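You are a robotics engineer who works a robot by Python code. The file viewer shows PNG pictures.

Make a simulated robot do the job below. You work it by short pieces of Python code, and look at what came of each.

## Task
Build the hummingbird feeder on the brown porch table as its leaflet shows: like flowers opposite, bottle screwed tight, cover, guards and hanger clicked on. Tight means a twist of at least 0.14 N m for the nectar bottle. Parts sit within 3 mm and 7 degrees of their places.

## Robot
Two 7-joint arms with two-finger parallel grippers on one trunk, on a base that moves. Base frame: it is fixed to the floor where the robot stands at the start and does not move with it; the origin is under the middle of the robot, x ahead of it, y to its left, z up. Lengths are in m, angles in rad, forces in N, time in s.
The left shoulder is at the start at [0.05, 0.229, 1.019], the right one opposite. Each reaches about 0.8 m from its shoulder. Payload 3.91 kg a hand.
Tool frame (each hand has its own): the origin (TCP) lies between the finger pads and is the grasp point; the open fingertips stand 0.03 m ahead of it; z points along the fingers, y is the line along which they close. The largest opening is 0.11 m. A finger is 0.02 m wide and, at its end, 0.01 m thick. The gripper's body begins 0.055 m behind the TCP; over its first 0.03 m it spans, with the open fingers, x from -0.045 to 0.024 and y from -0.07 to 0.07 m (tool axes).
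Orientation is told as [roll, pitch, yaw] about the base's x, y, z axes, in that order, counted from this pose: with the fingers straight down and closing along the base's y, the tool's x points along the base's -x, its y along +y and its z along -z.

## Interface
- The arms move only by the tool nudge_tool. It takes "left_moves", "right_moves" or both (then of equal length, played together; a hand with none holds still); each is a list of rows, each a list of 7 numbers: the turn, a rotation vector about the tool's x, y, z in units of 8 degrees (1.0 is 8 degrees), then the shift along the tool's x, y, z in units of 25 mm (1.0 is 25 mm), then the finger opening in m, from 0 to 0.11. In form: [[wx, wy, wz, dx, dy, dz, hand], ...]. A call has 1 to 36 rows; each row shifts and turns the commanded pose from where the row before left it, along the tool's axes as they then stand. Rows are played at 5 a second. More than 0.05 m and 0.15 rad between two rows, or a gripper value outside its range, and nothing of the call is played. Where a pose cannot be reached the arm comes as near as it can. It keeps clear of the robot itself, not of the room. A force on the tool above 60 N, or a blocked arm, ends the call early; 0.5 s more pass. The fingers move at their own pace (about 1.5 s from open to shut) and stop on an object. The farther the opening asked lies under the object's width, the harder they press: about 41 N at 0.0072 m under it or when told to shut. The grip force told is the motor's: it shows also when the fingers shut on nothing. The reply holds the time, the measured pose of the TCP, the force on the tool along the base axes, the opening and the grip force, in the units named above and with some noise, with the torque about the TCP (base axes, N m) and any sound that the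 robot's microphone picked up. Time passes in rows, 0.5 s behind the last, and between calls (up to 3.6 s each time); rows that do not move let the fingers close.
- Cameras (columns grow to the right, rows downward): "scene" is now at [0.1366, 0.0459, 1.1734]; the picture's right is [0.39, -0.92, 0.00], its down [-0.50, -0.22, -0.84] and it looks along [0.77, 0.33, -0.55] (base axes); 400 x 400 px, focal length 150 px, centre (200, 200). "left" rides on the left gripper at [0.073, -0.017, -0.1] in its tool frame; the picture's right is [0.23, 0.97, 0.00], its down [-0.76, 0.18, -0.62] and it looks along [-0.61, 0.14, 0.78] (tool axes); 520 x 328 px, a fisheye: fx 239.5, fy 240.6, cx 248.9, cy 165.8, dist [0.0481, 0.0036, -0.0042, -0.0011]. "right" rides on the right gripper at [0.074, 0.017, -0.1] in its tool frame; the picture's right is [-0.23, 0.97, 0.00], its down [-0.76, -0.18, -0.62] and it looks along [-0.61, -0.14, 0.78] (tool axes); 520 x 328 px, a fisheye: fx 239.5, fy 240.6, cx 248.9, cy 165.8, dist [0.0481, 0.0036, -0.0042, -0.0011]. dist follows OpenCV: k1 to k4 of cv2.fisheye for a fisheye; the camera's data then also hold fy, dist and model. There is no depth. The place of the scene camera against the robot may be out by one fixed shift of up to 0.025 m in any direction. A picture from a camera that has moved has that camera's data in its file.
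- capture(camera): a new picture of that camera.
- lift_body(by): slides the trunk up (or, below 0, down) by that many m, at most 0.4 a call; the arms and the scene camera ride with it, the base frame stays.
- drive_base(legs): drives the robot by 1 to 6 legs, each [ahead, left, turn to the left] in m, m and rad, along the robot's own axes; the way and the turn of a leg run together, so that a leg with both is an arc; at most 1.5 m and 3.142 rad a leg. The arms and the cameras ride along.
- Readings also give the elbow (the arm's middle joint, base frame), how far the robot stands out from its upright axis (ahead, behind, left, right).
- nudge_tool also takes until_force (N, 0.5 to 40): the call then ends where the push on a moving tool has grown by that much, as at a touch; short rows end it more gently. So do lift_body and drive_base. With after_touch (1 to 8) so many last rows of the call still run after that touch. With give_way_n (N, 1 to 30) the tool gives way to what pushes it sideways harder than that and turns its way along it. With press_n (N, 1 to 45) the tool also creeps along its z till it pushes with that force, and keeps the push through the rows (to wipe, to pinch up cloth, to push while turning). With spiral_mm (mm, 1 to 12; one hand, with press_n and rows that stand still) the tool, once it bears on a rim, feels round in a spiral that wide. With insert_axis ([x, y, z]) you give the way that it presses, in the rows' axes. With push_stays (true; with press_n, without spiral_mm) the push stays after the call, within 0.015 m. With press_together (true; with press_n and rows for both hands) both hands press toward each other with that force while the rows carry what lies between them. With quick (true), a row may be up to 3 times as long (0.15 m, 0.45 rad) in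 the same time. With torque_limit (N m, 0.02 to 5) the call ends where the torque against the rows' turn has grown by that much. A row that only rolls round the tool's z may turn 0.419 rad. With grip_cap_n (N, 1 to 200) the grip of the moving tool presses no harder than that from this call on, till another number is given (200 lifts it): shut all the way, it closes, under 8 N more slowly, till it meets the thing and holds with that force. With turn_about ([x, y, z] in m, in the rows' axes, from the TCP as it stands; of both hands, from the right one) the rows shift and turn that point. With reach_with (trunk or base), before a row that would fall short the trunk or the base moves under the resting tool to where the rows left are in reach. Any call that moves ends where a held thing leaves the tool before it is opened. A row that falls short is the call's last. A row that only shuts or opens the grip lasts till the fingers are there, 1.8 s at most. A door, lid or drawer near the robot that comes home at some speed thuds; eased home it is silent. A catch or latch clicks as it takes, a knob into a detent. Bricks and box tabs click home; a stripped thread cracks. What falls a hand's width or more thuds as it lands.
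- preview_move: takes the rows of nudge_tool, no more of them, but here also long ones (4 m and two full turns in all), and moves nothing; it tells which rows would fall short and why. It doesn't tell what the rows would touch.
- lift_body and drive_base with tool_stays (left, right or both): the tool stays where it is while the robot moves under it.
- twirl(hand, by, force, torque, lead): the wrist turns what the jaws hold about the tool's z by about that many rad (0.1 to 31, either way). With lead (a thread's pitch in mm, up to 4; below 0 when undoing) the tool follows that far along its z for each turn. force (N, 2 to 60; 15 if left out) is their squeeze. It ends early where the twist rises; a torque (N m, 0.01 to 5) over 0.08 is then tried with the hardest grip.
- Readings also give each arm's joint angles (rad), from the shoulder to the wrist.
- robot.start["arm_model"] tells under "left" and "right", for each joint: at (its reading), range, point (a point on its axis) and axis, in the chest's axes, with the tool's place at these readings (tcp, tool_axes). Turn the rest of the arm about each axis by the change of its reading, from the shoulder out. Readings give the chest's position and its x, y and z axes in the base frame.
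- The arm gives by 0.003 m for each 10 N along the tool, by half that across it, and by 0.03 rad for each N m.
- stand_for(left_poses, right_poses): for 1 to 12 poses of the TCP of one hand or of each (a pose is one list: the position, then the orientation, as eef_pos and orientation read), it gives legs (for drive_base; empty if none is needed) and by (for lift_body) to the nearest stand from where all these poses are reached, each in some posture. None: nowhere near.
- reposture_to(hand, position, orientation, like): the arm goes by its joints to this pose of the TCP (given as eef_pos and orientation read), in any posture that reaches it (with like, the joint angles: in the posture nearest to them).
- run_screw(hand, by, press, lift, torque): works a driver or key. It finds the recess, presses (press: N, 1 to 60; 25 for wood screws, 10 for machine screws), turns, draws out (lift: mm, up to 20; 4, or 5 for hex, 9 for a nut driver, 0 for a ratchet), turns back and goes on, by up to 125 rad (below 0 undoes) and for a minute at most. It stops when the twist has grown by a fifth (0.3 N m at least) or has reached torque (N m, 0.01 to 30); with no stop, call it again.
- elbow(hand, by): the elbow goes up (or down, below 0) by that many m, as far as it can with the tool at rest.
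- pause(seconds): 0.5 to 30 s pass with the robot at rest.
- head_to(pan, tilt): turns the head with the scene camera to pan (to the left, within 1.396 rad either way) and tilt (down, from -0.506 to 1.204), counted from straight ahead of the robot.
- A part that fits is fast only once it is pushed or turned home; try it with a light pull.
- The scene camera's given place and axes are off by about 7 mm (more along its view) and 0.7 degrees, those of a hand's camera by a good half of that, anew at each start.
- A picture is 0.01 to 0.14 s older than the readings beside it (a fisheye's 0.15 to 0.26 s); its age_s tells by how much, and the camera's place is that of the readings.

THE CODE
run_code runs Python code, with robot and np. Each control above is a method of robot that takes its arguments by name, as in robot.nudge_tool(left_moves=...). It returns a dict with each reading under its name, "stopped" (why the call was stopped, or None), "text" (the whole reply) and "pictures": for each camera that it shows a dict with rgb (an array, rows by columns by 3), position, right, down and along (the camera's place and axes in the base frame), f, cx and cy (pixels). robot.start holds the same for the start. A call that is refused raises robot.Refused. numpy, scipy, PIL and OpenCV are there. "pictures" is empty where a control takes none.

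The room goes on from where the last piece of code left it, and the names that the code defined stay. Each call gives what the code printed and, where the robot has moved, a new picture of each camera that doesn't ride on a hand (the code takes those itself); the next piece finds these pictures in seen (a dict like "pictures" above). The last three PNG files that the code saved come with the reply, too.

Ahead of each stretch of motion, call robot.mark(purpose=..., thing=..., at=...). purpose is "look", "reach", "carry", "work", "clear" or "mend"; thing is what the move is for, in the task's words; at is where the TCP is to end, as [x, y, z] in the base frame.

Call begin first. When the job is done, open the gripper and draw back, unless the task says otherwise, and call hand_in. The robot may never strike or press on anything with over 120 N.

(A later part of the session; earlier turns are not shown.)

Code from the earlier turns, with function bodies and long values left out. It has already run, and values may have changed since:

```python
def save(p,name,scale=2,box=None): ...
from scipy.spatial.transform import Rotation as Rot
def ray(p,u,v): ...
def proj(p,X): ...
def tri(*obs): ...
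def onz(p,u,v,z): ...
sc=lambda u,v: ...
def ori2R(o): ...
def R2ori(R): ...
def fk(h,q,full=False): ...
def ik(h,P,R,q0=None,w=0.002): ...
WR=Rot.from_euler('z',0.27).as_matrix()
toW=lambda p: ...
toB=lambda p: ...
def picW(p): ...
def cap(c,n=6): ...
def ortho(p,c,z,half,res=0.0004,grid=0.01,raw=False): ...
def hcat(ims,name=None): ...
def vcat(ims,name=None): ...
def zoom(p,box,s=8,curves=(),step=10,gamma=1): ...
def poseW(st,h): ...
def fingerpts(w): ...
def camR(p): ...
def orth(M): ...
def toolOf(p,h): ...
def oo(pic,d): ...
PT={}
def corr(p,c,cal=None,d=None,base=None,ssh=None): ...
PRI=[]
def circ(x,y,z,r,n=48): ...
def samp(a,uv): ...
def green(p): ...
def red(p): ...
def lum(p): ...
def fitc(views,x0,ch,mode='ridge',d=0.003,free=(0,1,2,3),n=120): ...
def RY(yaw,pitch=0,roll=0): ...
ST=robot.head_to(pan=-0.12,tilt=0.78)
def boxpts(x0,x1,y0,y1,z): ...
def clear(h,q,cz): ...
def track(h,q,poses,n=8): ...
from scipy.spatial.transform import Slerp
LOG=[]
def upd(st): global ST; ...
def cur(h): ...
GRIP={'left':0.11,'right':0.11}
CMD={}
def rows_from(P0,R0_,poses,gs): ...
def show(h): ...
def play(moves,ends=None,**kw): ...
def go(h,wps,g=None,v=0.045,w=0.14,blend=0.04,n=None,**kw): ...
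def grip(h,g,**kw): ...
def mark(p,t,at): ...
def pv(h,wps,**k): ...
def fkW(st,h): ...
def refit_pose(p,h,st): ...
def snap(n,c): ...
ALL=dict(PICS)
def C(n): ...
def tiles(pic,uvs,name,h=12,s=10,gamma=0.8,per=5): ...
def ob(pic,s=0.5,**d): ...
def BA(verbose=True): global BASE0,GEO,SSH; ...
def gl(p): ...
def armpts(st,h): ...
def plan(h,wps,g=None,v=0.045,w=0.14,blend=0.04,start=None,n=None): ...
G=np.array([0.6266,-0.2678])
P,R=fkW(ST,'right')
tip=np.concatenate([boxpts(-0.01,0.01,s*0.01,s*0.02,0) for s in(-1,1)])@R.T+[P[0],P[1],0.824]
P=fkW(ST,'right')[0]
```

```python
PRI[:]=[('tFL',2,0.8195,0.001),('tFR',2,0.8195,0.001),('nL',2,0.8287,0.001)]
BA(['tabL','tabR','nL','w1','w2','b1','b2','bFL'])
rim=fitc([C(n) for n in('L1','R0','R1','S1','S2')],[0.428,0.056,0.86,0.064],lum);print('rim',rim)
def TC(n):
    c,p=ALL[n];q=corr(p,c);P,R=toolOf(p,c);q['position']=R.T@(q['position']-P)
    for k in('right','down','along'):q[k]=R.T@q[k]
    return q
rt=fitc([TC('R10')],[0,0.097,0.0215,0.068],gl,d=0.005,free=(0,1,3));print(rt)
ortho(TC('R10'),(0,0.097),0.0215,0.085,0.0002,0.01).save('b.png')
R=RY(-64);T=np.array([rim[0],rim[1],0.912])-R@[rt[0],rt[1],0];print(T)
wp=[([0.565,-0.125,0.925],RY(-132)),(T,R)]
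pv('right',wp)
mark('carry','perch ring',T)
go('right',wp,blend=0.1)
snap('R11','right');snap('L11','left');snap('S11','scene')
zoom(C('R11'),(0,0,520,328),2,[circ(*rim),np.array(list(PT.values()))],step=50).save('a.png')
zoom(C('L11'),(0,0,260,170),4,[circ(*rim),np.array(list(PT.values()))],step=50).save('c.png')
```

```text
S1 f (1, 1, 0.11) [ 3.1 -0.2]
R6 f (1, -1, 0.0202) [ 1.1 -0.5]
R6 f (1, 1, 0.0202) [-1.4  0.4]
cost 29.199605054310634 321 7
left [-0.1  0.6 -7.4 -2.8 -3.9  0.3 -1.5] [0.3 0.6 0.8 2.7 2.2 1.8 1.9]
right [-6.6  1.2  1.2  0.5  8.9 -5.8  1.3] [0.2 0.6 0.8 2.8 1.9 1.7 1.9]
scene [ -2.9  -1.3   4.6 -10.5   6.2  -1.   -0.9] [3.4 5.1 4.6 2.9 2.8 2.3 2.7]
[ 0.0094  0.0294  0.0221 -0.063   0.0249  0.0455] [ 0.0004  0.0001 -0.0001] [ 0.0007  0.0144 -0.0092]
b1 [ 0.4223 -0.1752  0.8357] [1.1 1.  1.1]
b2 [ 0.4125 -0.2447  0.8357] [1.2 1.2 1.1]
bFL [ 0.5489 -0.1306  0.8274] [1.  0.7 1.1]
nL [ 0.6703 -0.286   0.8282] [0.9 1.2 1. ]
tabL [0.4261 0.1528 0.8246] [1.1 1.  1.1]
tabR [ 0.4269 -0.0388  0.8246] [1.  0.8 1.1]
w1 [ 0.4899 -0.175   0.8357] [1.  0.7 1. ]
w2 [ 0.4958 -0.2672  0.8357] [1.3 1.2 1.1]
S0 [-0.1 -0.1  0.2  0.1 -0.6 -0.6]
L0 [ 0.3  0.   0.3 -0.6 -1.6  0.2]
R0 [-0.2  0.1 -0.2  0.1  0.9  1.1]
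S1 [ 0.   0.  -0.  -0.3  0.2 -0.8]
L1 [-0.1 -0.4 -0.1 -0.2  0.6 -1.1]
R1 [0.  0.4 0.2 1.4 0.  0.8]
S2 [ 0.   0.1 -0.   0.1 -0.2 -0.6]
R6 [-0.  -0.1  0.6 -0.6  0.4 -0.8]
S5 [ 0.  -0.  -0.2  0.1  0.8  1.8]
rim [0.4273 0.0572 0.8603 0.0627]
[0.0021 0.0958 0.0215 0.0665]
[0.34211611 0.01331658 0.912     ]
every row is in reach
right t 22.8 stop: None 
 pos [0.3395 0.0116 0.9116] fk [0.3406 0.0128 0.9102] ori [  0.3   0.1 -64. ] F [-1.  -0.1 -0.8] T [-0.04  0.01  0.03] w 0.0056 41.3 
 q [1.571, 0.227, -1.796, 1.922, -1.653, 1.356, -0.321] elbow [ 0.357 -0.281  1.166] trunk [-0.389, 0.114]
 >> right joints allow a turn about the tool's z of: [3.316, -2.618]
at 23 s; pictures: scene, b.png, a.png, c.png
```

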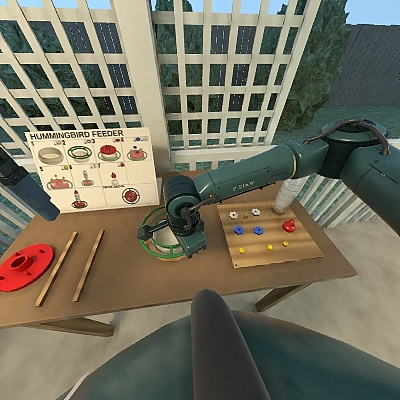

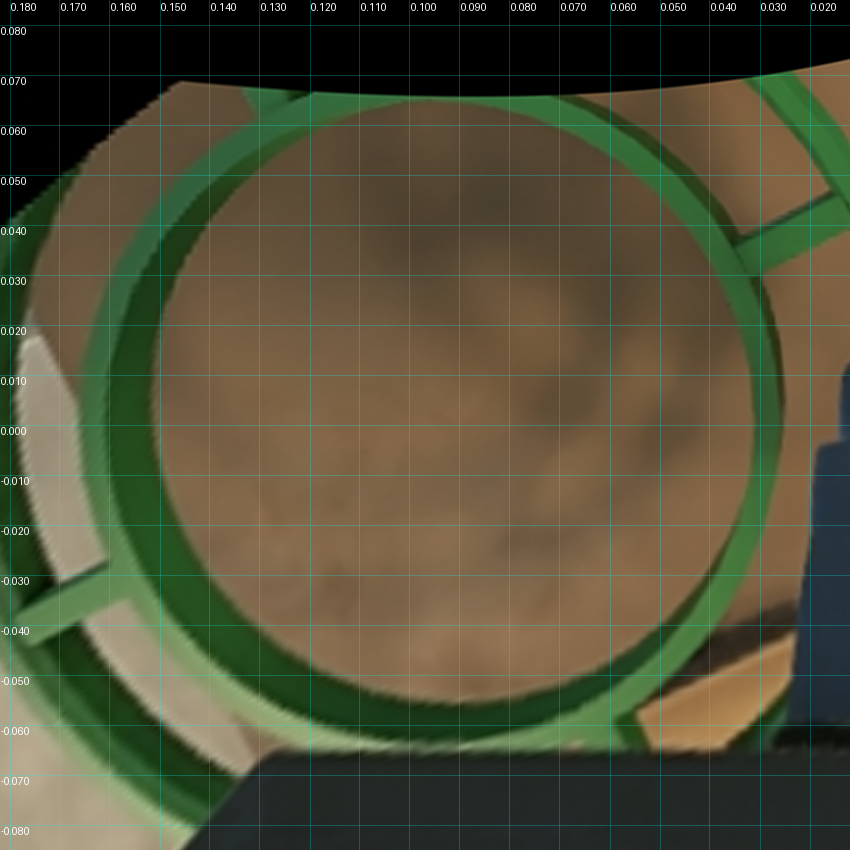

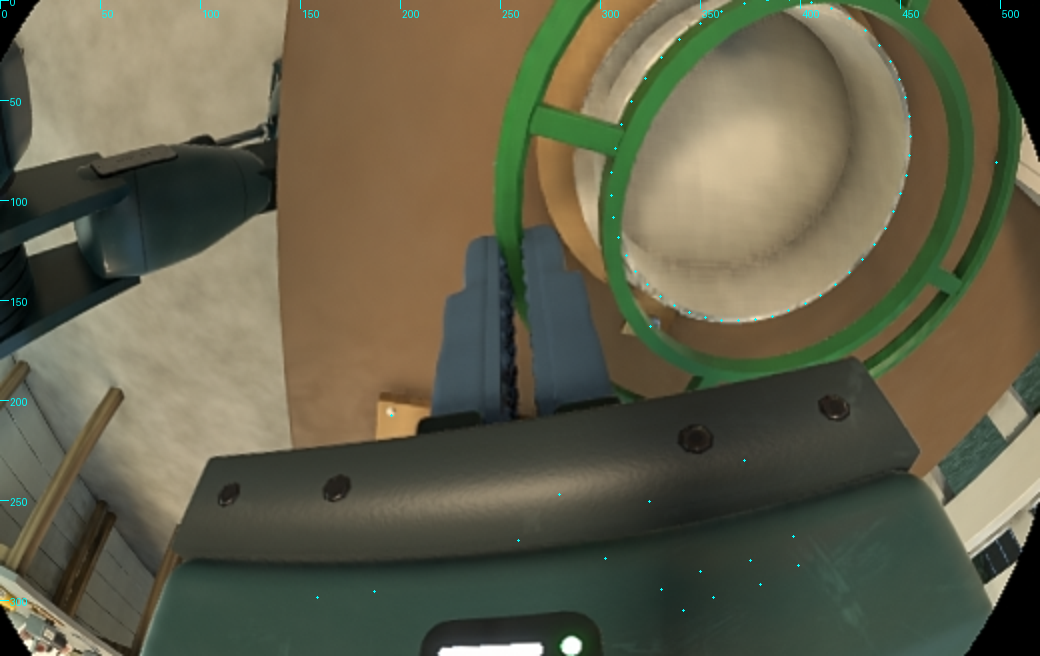

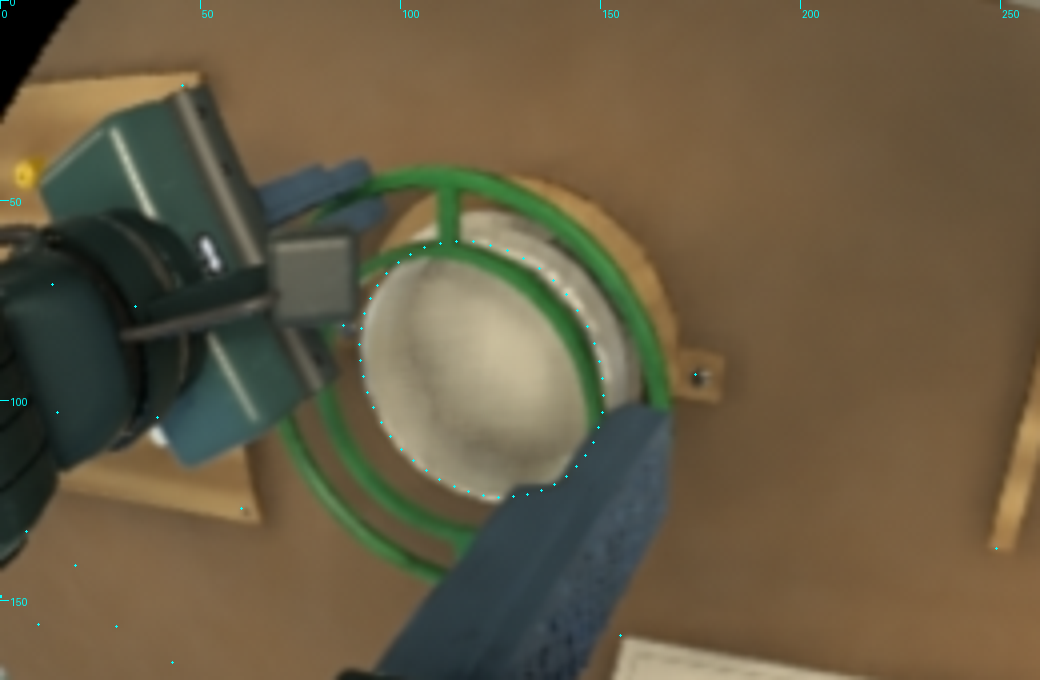

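```python
RT=np.array([0.0011,0.0957,0.03])
P,R=fkW(ST,'right');print('ring centre now',P+R@RT,np.degrees(R2ori(orth(R))),'rim in pic',fitc([C('R11')],rim,lum,mode='edge',d=0.0015,free=(0,1,3)))
def rel(h,d,rot=None,**kw):
    """shift by world vector d (and turn by world rotvec) relative to the present command"""
    P,R=fkW(ST,h);R=orth(R);ds=np.atleast_2d(d)
    R1=R if rot is None else Rot.from_rotvec(rot).as_matrix()@R
    pk={k:kw.pop(k) for k in('g','v','w','blend','n') if k in kw}
    r,e=plan(h,[(P+x,R1) for x in ds],start=(P,R),**pk);c=CMD.get(h)
    play({h:r},{h:(c[0]+ds[-1],R1@R.T@c[1]) if c else None},**kw)
d=np.array([rim[0],rim[1],0.8645])-(P+R@RT);print(d)
mark('carry','perch ring',P+d)
rel('right',d,v=0.015)
snap('R12','right');snap('L12','left')
P,R=fkW(ST,'right');c=P+R@RT;print(c)
zoom(C('R12'),(260,0,510,200),5,[circ(*rim)],step=10).save('a.png')
ortho(C('R12'),rim[:2],rim[2],0.08,0.00016,0.01).save('b.png')
zoom(C('L12'),(70,30,180,140),8,[circ(*rim)],step=10).save('c.png')
```

```text
ring centre now [0.42615406 0.0558949  0.88060108] [  0.26208422   0.11693142 -63.96598872] rim in pic [0.4284 0.0564 0.8603 0.0625]
[ 0.00114594  0.0013051  -0.01610108]
right t 23.7 stop: None 
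 pos [0.3408 0.0148 0.8955] fk [0.3414 0.0149 0.8944] ori [  0.3   0.1 -64. ] F [ 0.  -0.9 -1. ] T [-0.02  0.01 -0.01] w 0.0056 40.6 
 q [1.543, 0.215, -1.82, 1.901, -1.686, 1.335, -0.323] elbow [ 0.36  -0.278  1.157] trunk [-0.389, 0.114]
 >> right joints allow a turn about the tool's z of: [3.316, -2.618]
[0.42699018 0.05815391 0.86496316]
at 24 s; pictures: scene, a.png, b.png, c.png
```

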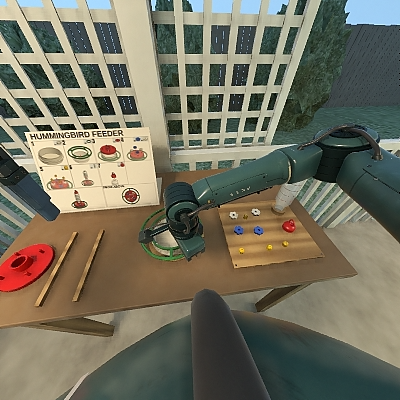

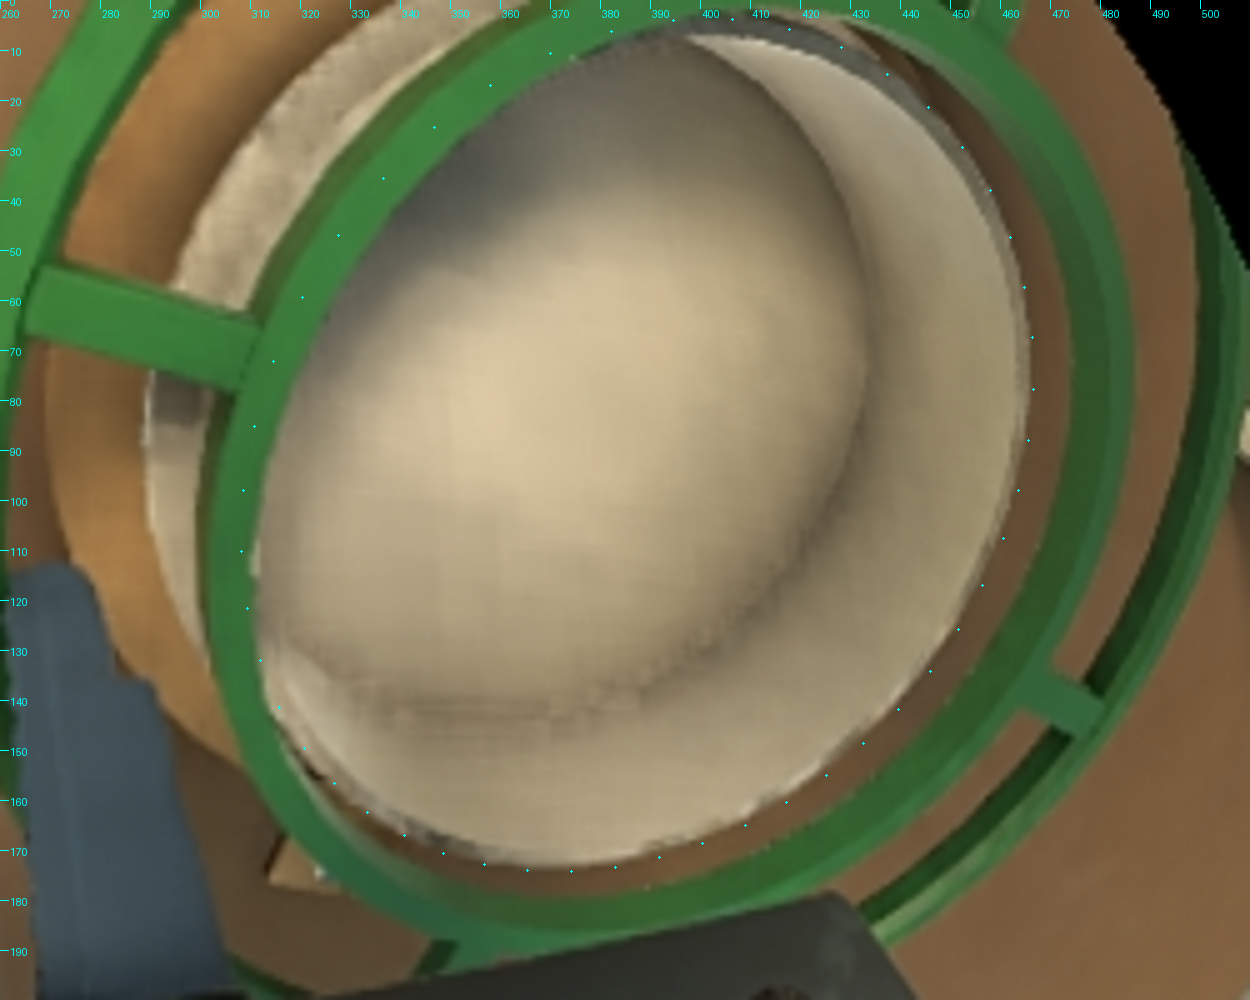

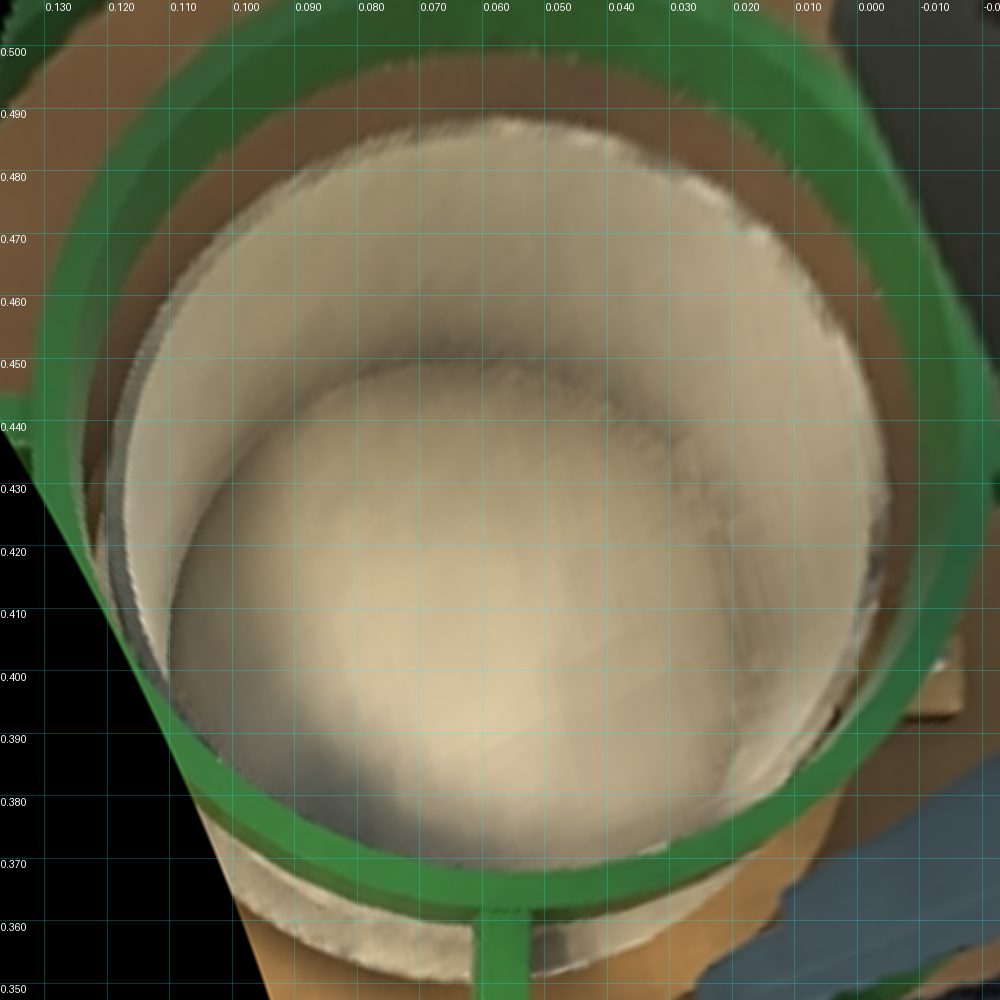

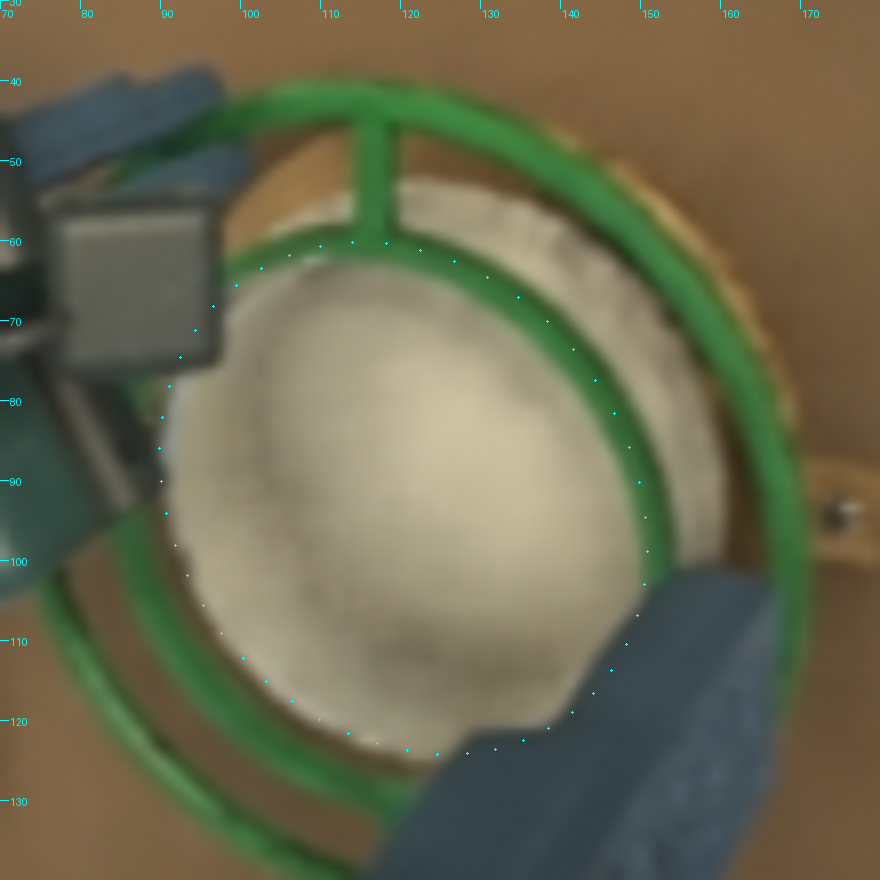

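```python
def down(h,dist,step=0.003,side=(0,0),f=3,**kw):
    R=orth(fkW(ST,h)[1]);n=int(np.ceil(dist/step));rows=[]
    for i in range(n):
        d=np.array([0,0,-dist/n])+(np.r_[side,0] if i==0 else 0)
        rows.append([0,0,0,*[float(x) for x in R.T@d/0.025],GRIP[h]])
    play({h:rows},until_force=f,**kw)
mark('carry','perch ring',[0.3414,0.0142,0.868])
down('right',0.034,side=(0,-0.0007))
snap('R13','right');snap('L13','left')
P,R=fkW(ST,'right');c=P+R@RT;print(c)
zoom(C('R13'),(230,0,520,200),4,[circ(*rim)],step=10).save('a.png')
zoom(C('L13'),(70,30,180,140),8,[circ(*rim)],step=10).save('c.png')
```

```text
right t 26.4 stop: stopped in row 11 (right hand): the force on the tool changed by as much as was asked; the commanded pose now lies on the row's line, as far along as the tool got 
 pos [0.3413 0.0133 0.8716] fk [0.3426 0.0139 0.8714] ori [  0.3   0.1 -64. ] F [-0.2 -0.1  0.5] T [-0.02  0.03 -0.03] w 0.0056 40.5 
 q [1.501, 0.208, -1.857, 1.874, -1.735, 1.304, -0.326] elbow [ 0.359 -0.277  1.142] trunk [-0.39, 0.113]
 >> right joints allow a turn about the tool's z of: [3.665, -2.618]
 >> stopped in row 11 (right hand): the force on the tool changed by as much as was asked; the commanded pose now lies on the row's line, as far along as the tool got
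[0.42826617 0.0569216  0.84188365]
at 26 s; pictures: scene, a.png, c.png
```

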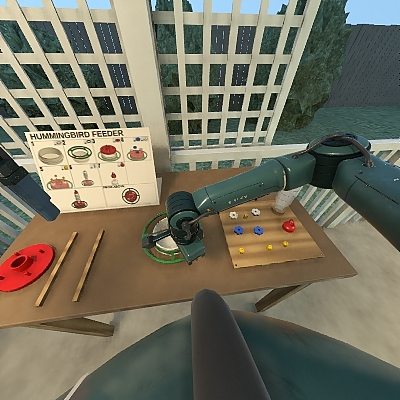

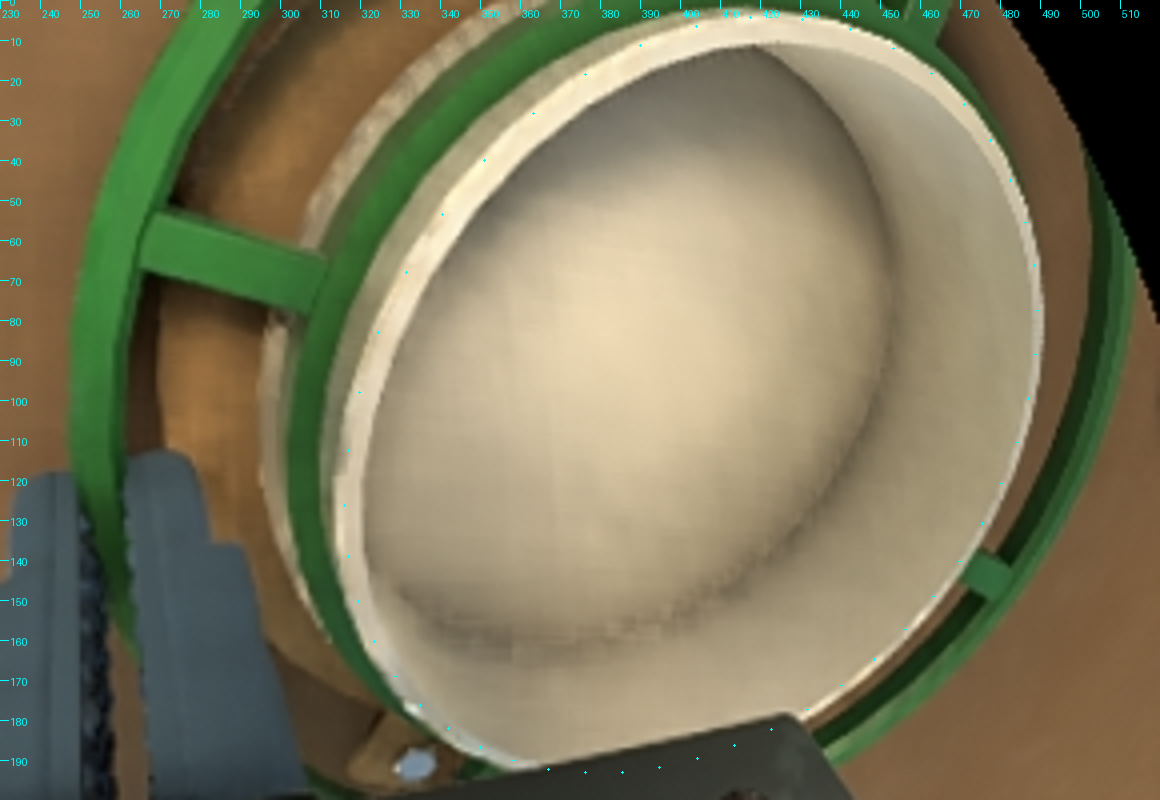

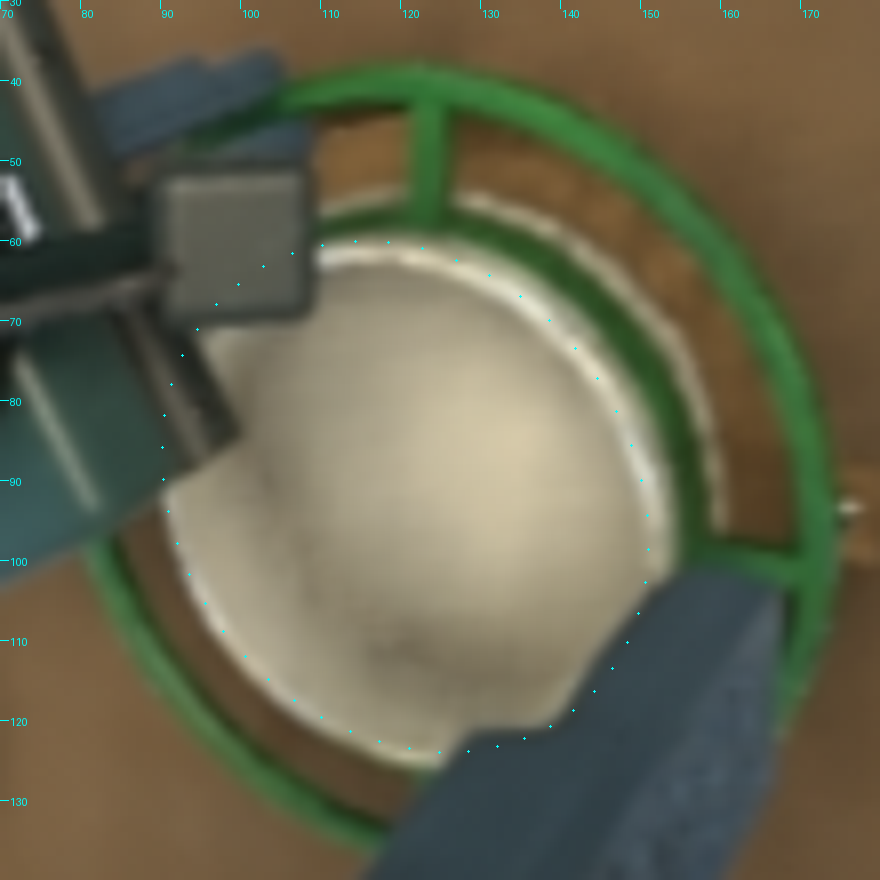

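```python
cs=[circ(0.4273,0.0572,0.8412,0.0695),circ(0.4273,0.0572,0.8412,0.064)]
hcat([zoom(C('R0'),(435,85,510,162),8,cs),zoom(C('S2'),(130,175,205,240),9,cs)],'a.png')
print(fitc([C('R13')],rim,lum,d=0.0025,free=(0,1,3)),fitc([C('R13'),C('R1'),C('L1'),C('S2')],rim,lum,d=0.0025))
cov=fitc([C('L1'),C('L5'),C('S1'),C('L0')],[0.383,0.503,0.83,0.069],red,mode='edge',d=0.002);print(cov)
hcat([ortho(C(n),(0.383,0.5),0.83,0.09,0.0004,0.02) for n in('S1','L1','L0')],'b.png')
oc=np.array([0.0025,-0.0012,1.169])
qa=np.array(ST['left_joint angles'])
qb,e=ik('left',np.array([0.383,0.503,0.93])-oc,RY(15),[1.5,1.5,-1.6,1.7,-1.5,1.4,-2.6]);print(qb,e)
for t in np.linspace(0,1,9):
    P,R,pts=fk('left',qa+(qb-qa)*t,True);print((P+oc).round(3),np.degrees(R2ori(orth(R))).round(0),(pts[3]+oc).round(2))
print(track('left',qa,[(np.array([0.383,0.503,0.93])-oc,RY(15))]))
print(track('left',qa,[(np.array([0.383,0.503,0.93])-oc,RY(15)),(np.array([0.427,0.057,0.92])-oc,RY(15))],30))
print(track('left',qb,[(np.array([0.427,0.057,0.92])-oc,RY(15))],30))
pv('left',[([0.383,0.503,0.93],RY(15)),([0.427,0.2,0.93],RY(15))])
```

```text
[0.4284 0.0562 0.8603 0.0628] [0.4275 0.0565 0.861  0.0624]
[0.3849 0.5037 0.8224 0.072 ]
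[ 1.47730848  1.52115941 -1.62697914  1.69914999 -1.59480851  1.42318596
 -2.69975058] 2.3993072351109746e-06
[0.316 0.273 1.133] [-0.  0.  0.] [0.11 0.49 1.33]
[0.332 0.327 1.13 ] [-2. -3.  8.] [0.08 0.5  1.31]
[0.34  0.378 1.118] [-4. -5. 15.] [0.05 0.52 1.29]
[0.344 0.421 1.095] [-6. -5. 20.] [0.04 0.52 1.26]
[0.348 0.453 1.063] [-8. -5. 23.] [0.03 0.53 1.23]
[0.353 0.473 1.026] [-9. -3. 23.] [0.03 0.54 1.2 ]
[0.362 0.485 0.989] [-7. -2. 22.] [0.05 0.54 1.18]
[0.372 0.493 0.955] [-5. -1. 19.] [0.07 0.54 1.17]
[0.383 0.503 0.93 ] [-0.  0. 15.] [0.09 0.54 1.16]
(array([-0.53304668,  1.72668424,  0.25734659,  1.69927566, -1.46894712,
        1.27687914, -2.70557091]), np.float64(1.6459017999440462e-05))
(array([-1.15192   ,  2.56563   ,  0.9425235 ,  2.01224742, -1.41168831,
        0.89192217, -1.58915026]), np.float64(0.063889708471188))
(array([ 1.45659745,  0.44548499, -1.62112654,  1.77663282, -1.69235564,
        1.4948593 , -1.54128798]), np.float64(1.4772855426047865e-06))
every row is in reach
at 26 s; pictures: scene, a.png, b.png
```

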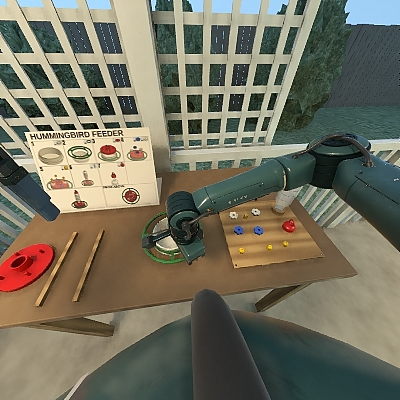

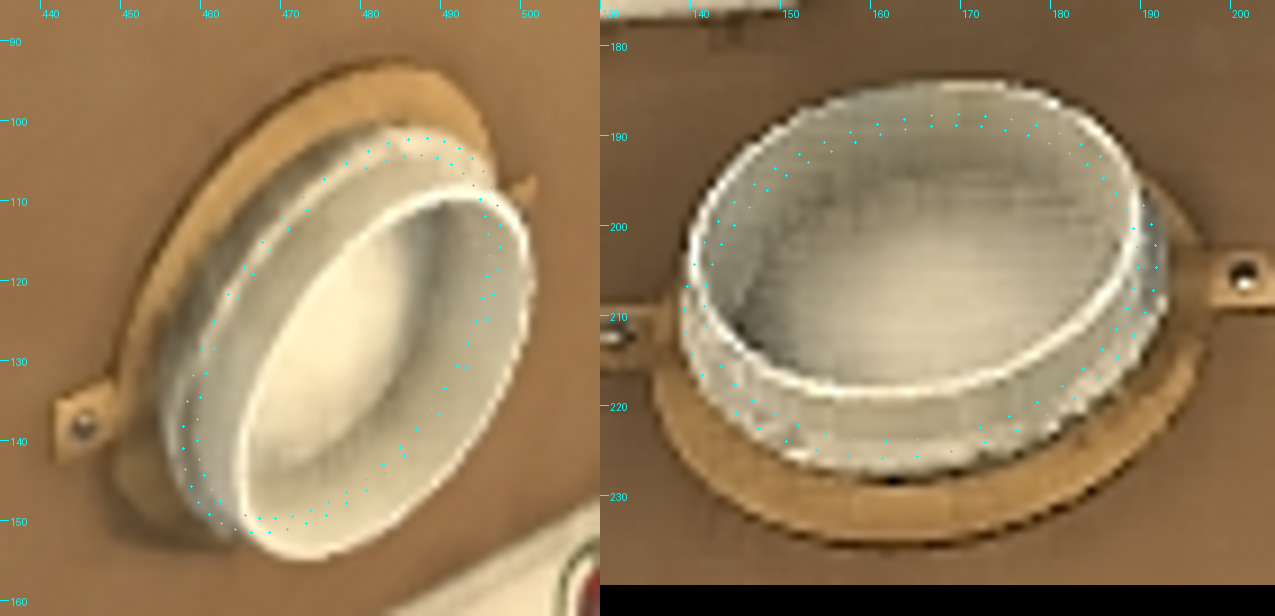

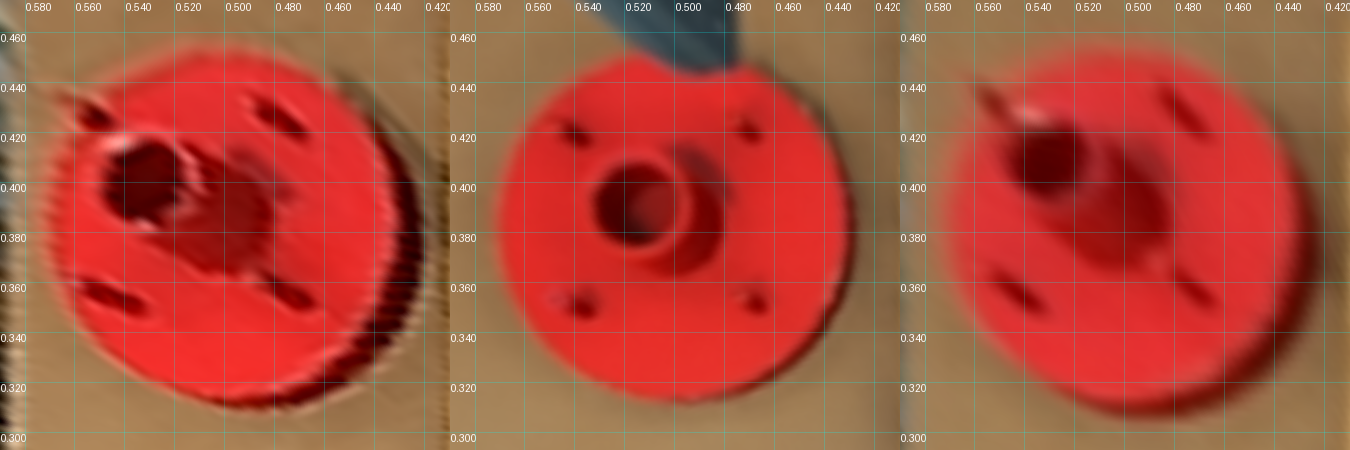

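```python
P=fkW(ST,'right')[0]
mark('clear','perch ring',[*PT['b1'][:2],0.91])
r,e=plan('right',[(P+[0,0,0.065],None),([*PT['b1'][:2],0.91],RY(-150))],g=0.046,blend=0.03)
for i in range(3):r[i][6]=0.017
play({'right':[[0,0,0,0,0,0,0.017]]+r},{'right':e})
snap('R14','right');snap('L14','left');snap('S14','scene')
mark('reach','cover',[0.383,0.505,0.92])
upd(robot.reposture_to(hand='left',position=[float(x) for x in toB([0.383,0.505,0.92])],orientation=[0,0,float(0.27+np.radians(15))],like=[float(x) for x in qb]));show('left')
snap('L15','left')
zoom(C('R14'),(0,0,520,328),2,[np.array(list(PT.values()))],step=50).save('a.png')
zoom(C('L15'),(0,0,520,328),2,[circ(0.383,0.505,0.83,0.069),np.array(list(PT.values()))],step=50).save('b.png')
cs=[circ(0.4275,0.0568,0.848,0.096)]
hcat([zoom(C('L14'),(60,30,190,150),6,cs),zoom(C('S14'),(135,200,215,270),8,cs)],'c.png')
```

```text
right t 30.3 stop: None 
 pos [ 0.422  -0.175   0.9127] fk [ 0.4224 -0.1754  0.9114] ori [   0.2   -0.3 -149.9] F [-0.3 -0.8  0.1] T [ 0.01  0.03 -0.02] w 0.0455 0.1 
 q [1.573, 0.78, -1.798, 1.927, -1.648, 1.365, 0.63] elbow [ 0.287 -0.437  1.166] trunk [-0.39, 0.113]
 >> right joints allow a turn about the tool's z of: [2.269, -3.491]
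left t 34.4 stop: None 
 pos [0.3831 0.5043 0.92  ] fk [0.3826 0.5054 0.9173] ori [-0.2 -0.2 15.1] F [ 0.3 -0.9  0.3] T [ 0.    0.04 -0.01] w 0.1098 0.0 
 q [1.073, 1.515, -1.246, 1.686, -1.616, 1.4, -2.705] elbow [0.086 0.537 1.16 ] trunk [-0.39, 0.113]
at 34 s; pictures: scene, a.png, b.png, c.png
```

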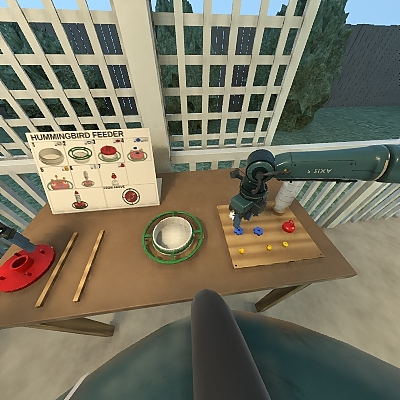

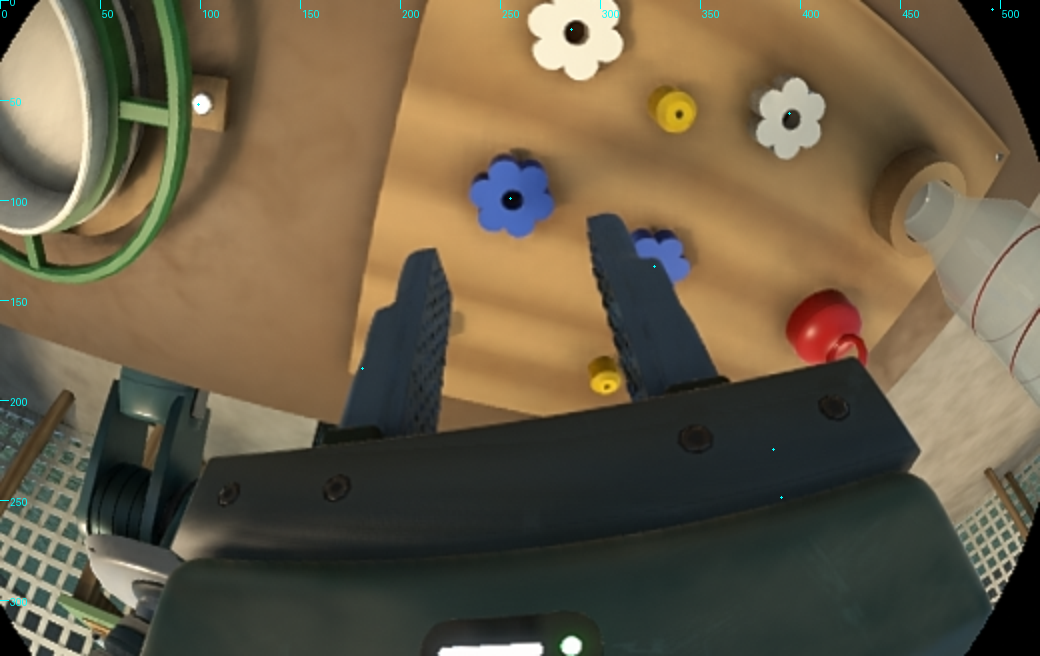

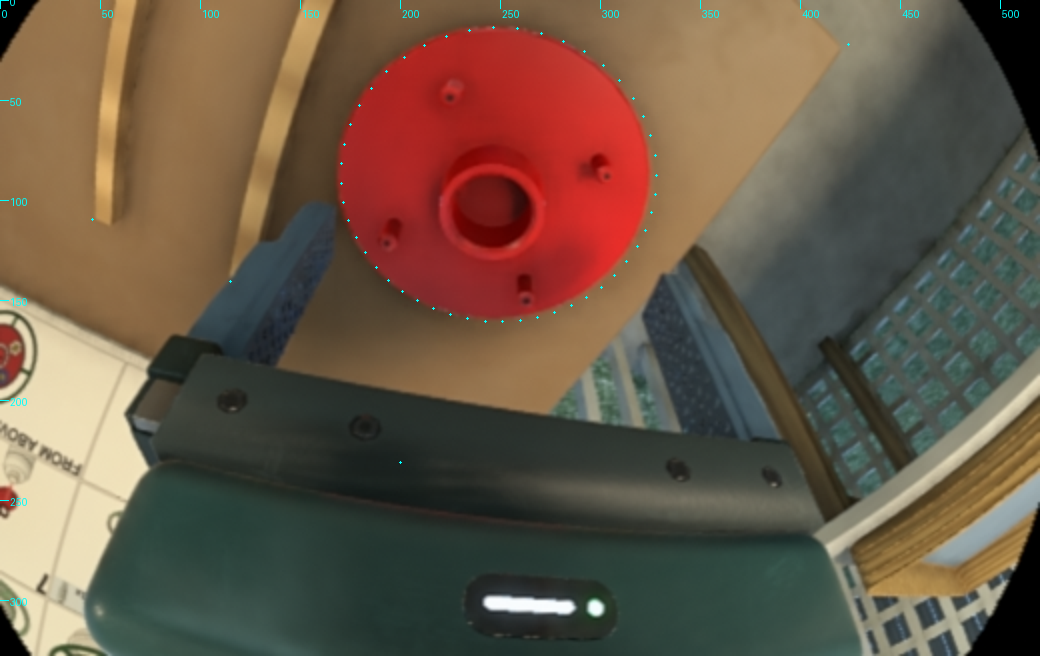

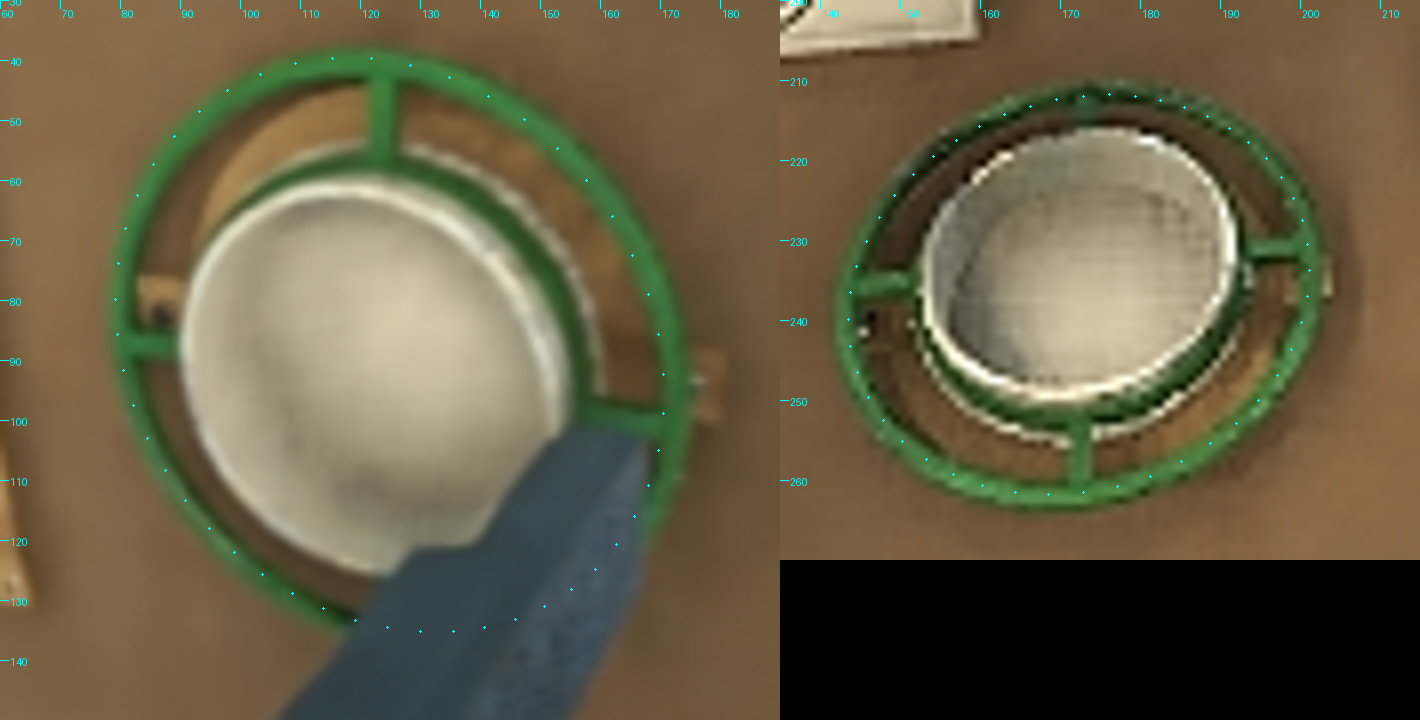

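```python
for h in('right','left'):
    for st in LOG:
        if h=='right' or st is LOG[-1]:print(h,st['t'],fkW(st,h)[0].round(3),((poseW(st,h)[0]-fkW(st,h)[0])*1000).round(1),(Rot.from_matrix(poseW(st,h)[1]@orth(fkW(st,h)[1]).T).as_rotvec()*1000).round(1))
p=ALL['L15'][1];print(p['raw'][0]-p['position'])
def enh(p):
    q=dict(p);a=np.asarray(p['rgb'],float);q['rgb']=np.clip(np.stack([(a[...,0]-90)*1.7,a[...,1]*3,a[...,2]*3],-1),0,255);return q
zoom(enh(C('L15')),(160,5,335,170),6,step=10).save('a.png')
hcat([ortho(enh(C(n)),(0.383,0.505),0.855,0.06,0.0003,0.01) for n in('L15','L1','S1')],'b.png')
hcat([ortho(enh(C(n)),(0.383,0.505),0.83,0.08,0.0004,0.01) for n in('L15','L1','S1')],'c.png')
```

```text
right 4.0 [ 0.47  -0.077  1.12 ] [-0.1 -0.4  0.3] [ 1.5 -2.   0.6]
right 6.8 [ 0.47  -0.077  1.12 ] [-0.8 -0.8 -0.7] [ 1.3 -1.5  0.4]
right 11.0 [ 0.619 -0.236  0.895] [-0.3 -1.1  0.1] [ 0.3 -3.8 -2.4]
right 12.3 [ 0.626 -0.246  0.859] [-1.4 -1.4 -0.1] [ 2.6  2.  -2.2]
right 13.4 [ 0.627 -0.245  0.858] [-0.7 -1.5  0.8] [ 0.8 -0.  -2.8]
right 14.9 [ 0.626 -0.271  0.866] [-0.1 -0.5 -0. ] [ 0.4 -0.5 -0.1]
right 16.6 [ 0.627 -0.271  0.85 ] [-0.6  0.8  0.6] [ 0.5 -0.9 -2. ]
right 17.8 [ 0.627 -0.271  0.85 ] [-0.7  0.8  0.7] [ 0.5 -0.9 -2. ]
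right 19.3 [ 0.627 -0.255  0.902] [-0.5  0.2 -0.7] [-0.6  1.3 -1.3]
right 22.8 [0.341 0.013 0.91 ] [-1.1 -1.2  1.4] [ 0.6 -1.3 -0.6]
right 23.7 [0.341 0.015 0.894] [-0.6 -0.1  1.1] [ 0.2 -0.6 -1.9]
right 26.4 [0.343 0.014 0.871] [-1.3 -0.6  0.2] [ 1.9 -0.3  0.1]
right 30.3 [ 0.422 -0.175  0.911] [-0.4  0.4  1.3] [-0.8 -1.2 -0.4]
right 34.4 [ 0.422 -0.175  0.909] [-0.6  0.3  3.8] [ 0.  -0.9 -0.5]
left 34.4 [0.383 0.505 0.917] [ 0.5 -1.1  2.7] [ 0.  -1.1 -3.3]
[ 7.04945390e-05 -1.34102032e-03  2.92758019e-03]
at 34 s; pictures: a.png, b.png, c.png
```

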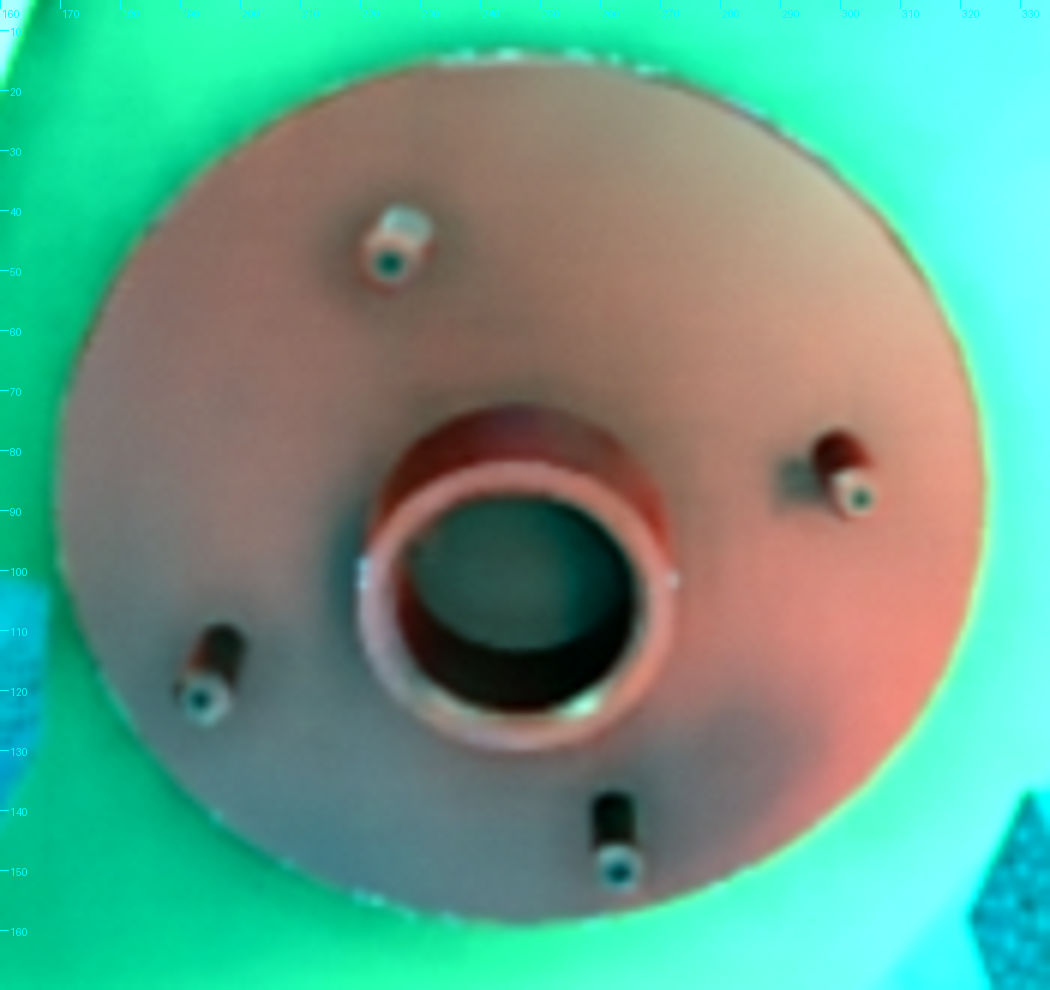

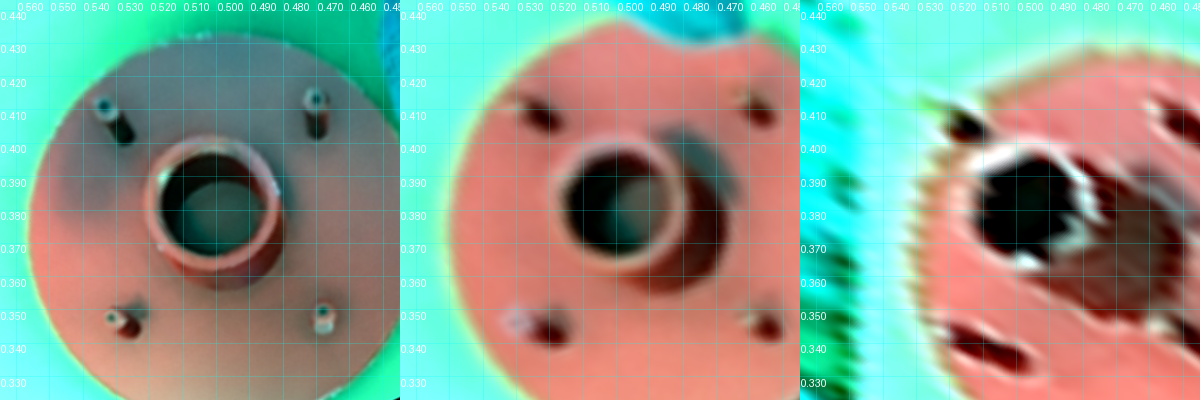

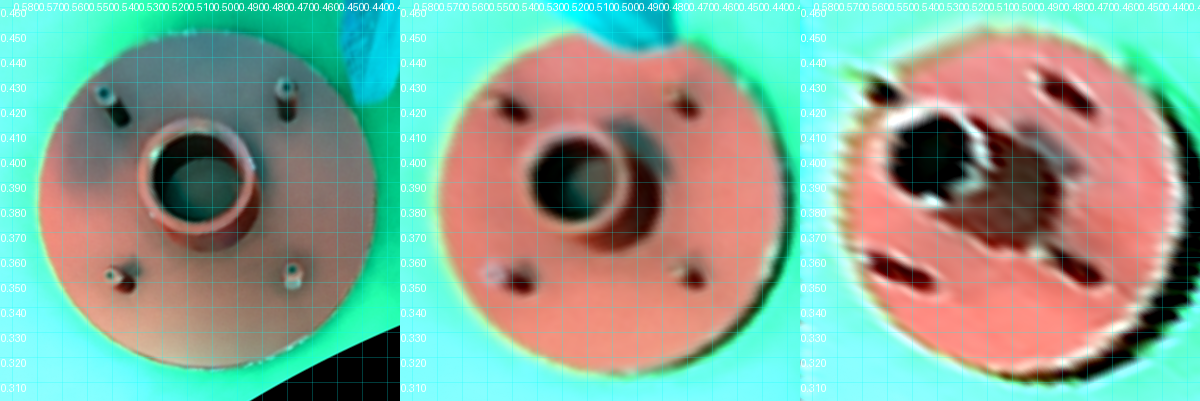

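```python
for st in LOG:print(st['t'],toW(st['chest position']).round(4),(Rot.from_matrix(orth(WR.T@np.array(st['chest axes']).T)).as_rotvec()*1000).round(1),st['trunk travel left (down, up)'],st['right_joint angles'],st['robot x, y, heading'])
```

```text
4.0 [ 0.0029 -0.0011  1.0195] [ 0.   0.  -1.4] [-0.239, 0.264] [2.103, 0.274, -1.436, 1.164, -1.175, 2.011, -2.126] [0.3027, 0.2677, 0.27]
6.8 [ 2.0000e-03 -2.0000e-04  1.1679e+00] [ 0.  -0.1 -1.4] [-0.389, 0.114] [1.871, 0.417, -1.536, 1.536, -1.299, 1.735, -1.995] [0.3027, 0.2677, 0.27]
11.0 [ 0.0019 -0.0015  1.1696] [ 0.   0.1 -1.4] [-0.389, 0.114] [1.504, 0.415, -1.77, 0.84, -1.464, 1.365, -0.361] [0.3027, 0.2677, 0.27]
12.3 [ 0.0017 -0.0014  1.1696] [-0.  -0.  -1.4] [-0.389, 0.114] [1.431, 0.367, -1.768, 0.705, -1.468, 1.312, -0.447] [0.3027, 0.2677, 0.27]
13.4 [ 0.0017 -0.0013  1.1695] [-0.  -0.  -1.4] [-0.389, 0.114] [1.429, 0.361, -1.766, 0.695, -1.466, 1.314, -0.45] [0.3027, 0.2677, 0.27]
14.9 [ 0.0018 -0.0013  1.1696] [ 0.   0.  -1.4] [-0.389, 0.114] [1.442, 0.408, -1.765, 0.7, -1.459, 1.325, -0.166] [0.3027, 0.2677, 0.27]
16.6 [ 0.0017 -0.0014  1.1695] [-0.  -0.1 -1.3] [-0.389, 0.114] [1.41, 0.384, -1.763, 0.654, -1.461, 1.302, -0.188] [0.3027, 0.2678, 0.27]
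17.8 [ 0.0018 -0.0014  1.1696] [ 0.   0.  -1.4] [-0.389, 0.114] [1.41, 0.384, -1.763, 0.654, -1.461, 1.302, -0.188] [0.3027, 0.2677, 0.27]
19.3 [ 0.0018 -0.0014  1.1696] [ 0.   0.  -1.4] [-0.389, 0.114] [1.504, 0.414, -1.754, 0.766, -1.459, 1.382, -0.11] [0.3027, 0.2677, 0.27]
22.8 [ 2.4000e-03 -1.0000e-03  1.1705e+00] [ 0.   0.  -1.4] [-0.389, 0.114] [1.571, 0.227, -1.796, 1.922, -1.653, 1.356, -0.321] [0.3027, 0.2677, 0.27]
23.7 [ 2.5000e-03 -9.0000e-04  1.1705e+00] [-0.   0.1 -1.4] [-0.389, 0.114] [1.543, 0.215, -1.82, 1.901, -1.686, 1.335, -0.323] [0.3027, 0.2677, 0.27]
26.4 [ 2.3000e-03 -1.0000e-03  1.1705e+00] [-0.  -0.1 -1.4] [-0.39, 0.113] [1.501, 0.208, -1.857, 1.874, -1.735, 1.304, -0.326] [0.3027, 0.2677, 0.27]
30.3 [ 2.4000e-03 -1.0000e-03  1.1707e+00] [ 0.   0.  -1.4] [-0.39, 0.113] [1.573, 0.78, -1.798, 1.927, -1.648, 1.365, 0.63] [0.3027, 0.2677, 0.27]
34.4 [ 2.2000e-03 -7.0000e-04  1.1721e+00] [-0.  -0.1 -1.4] [-0.39, 0.113] [1.569, 0.777, -1.801, 1.925, -1.653, 1.361, 0.63] [0.3027, 0.2677, 0.27]
at 34 s; pictures: none, as the robot has not moved
```

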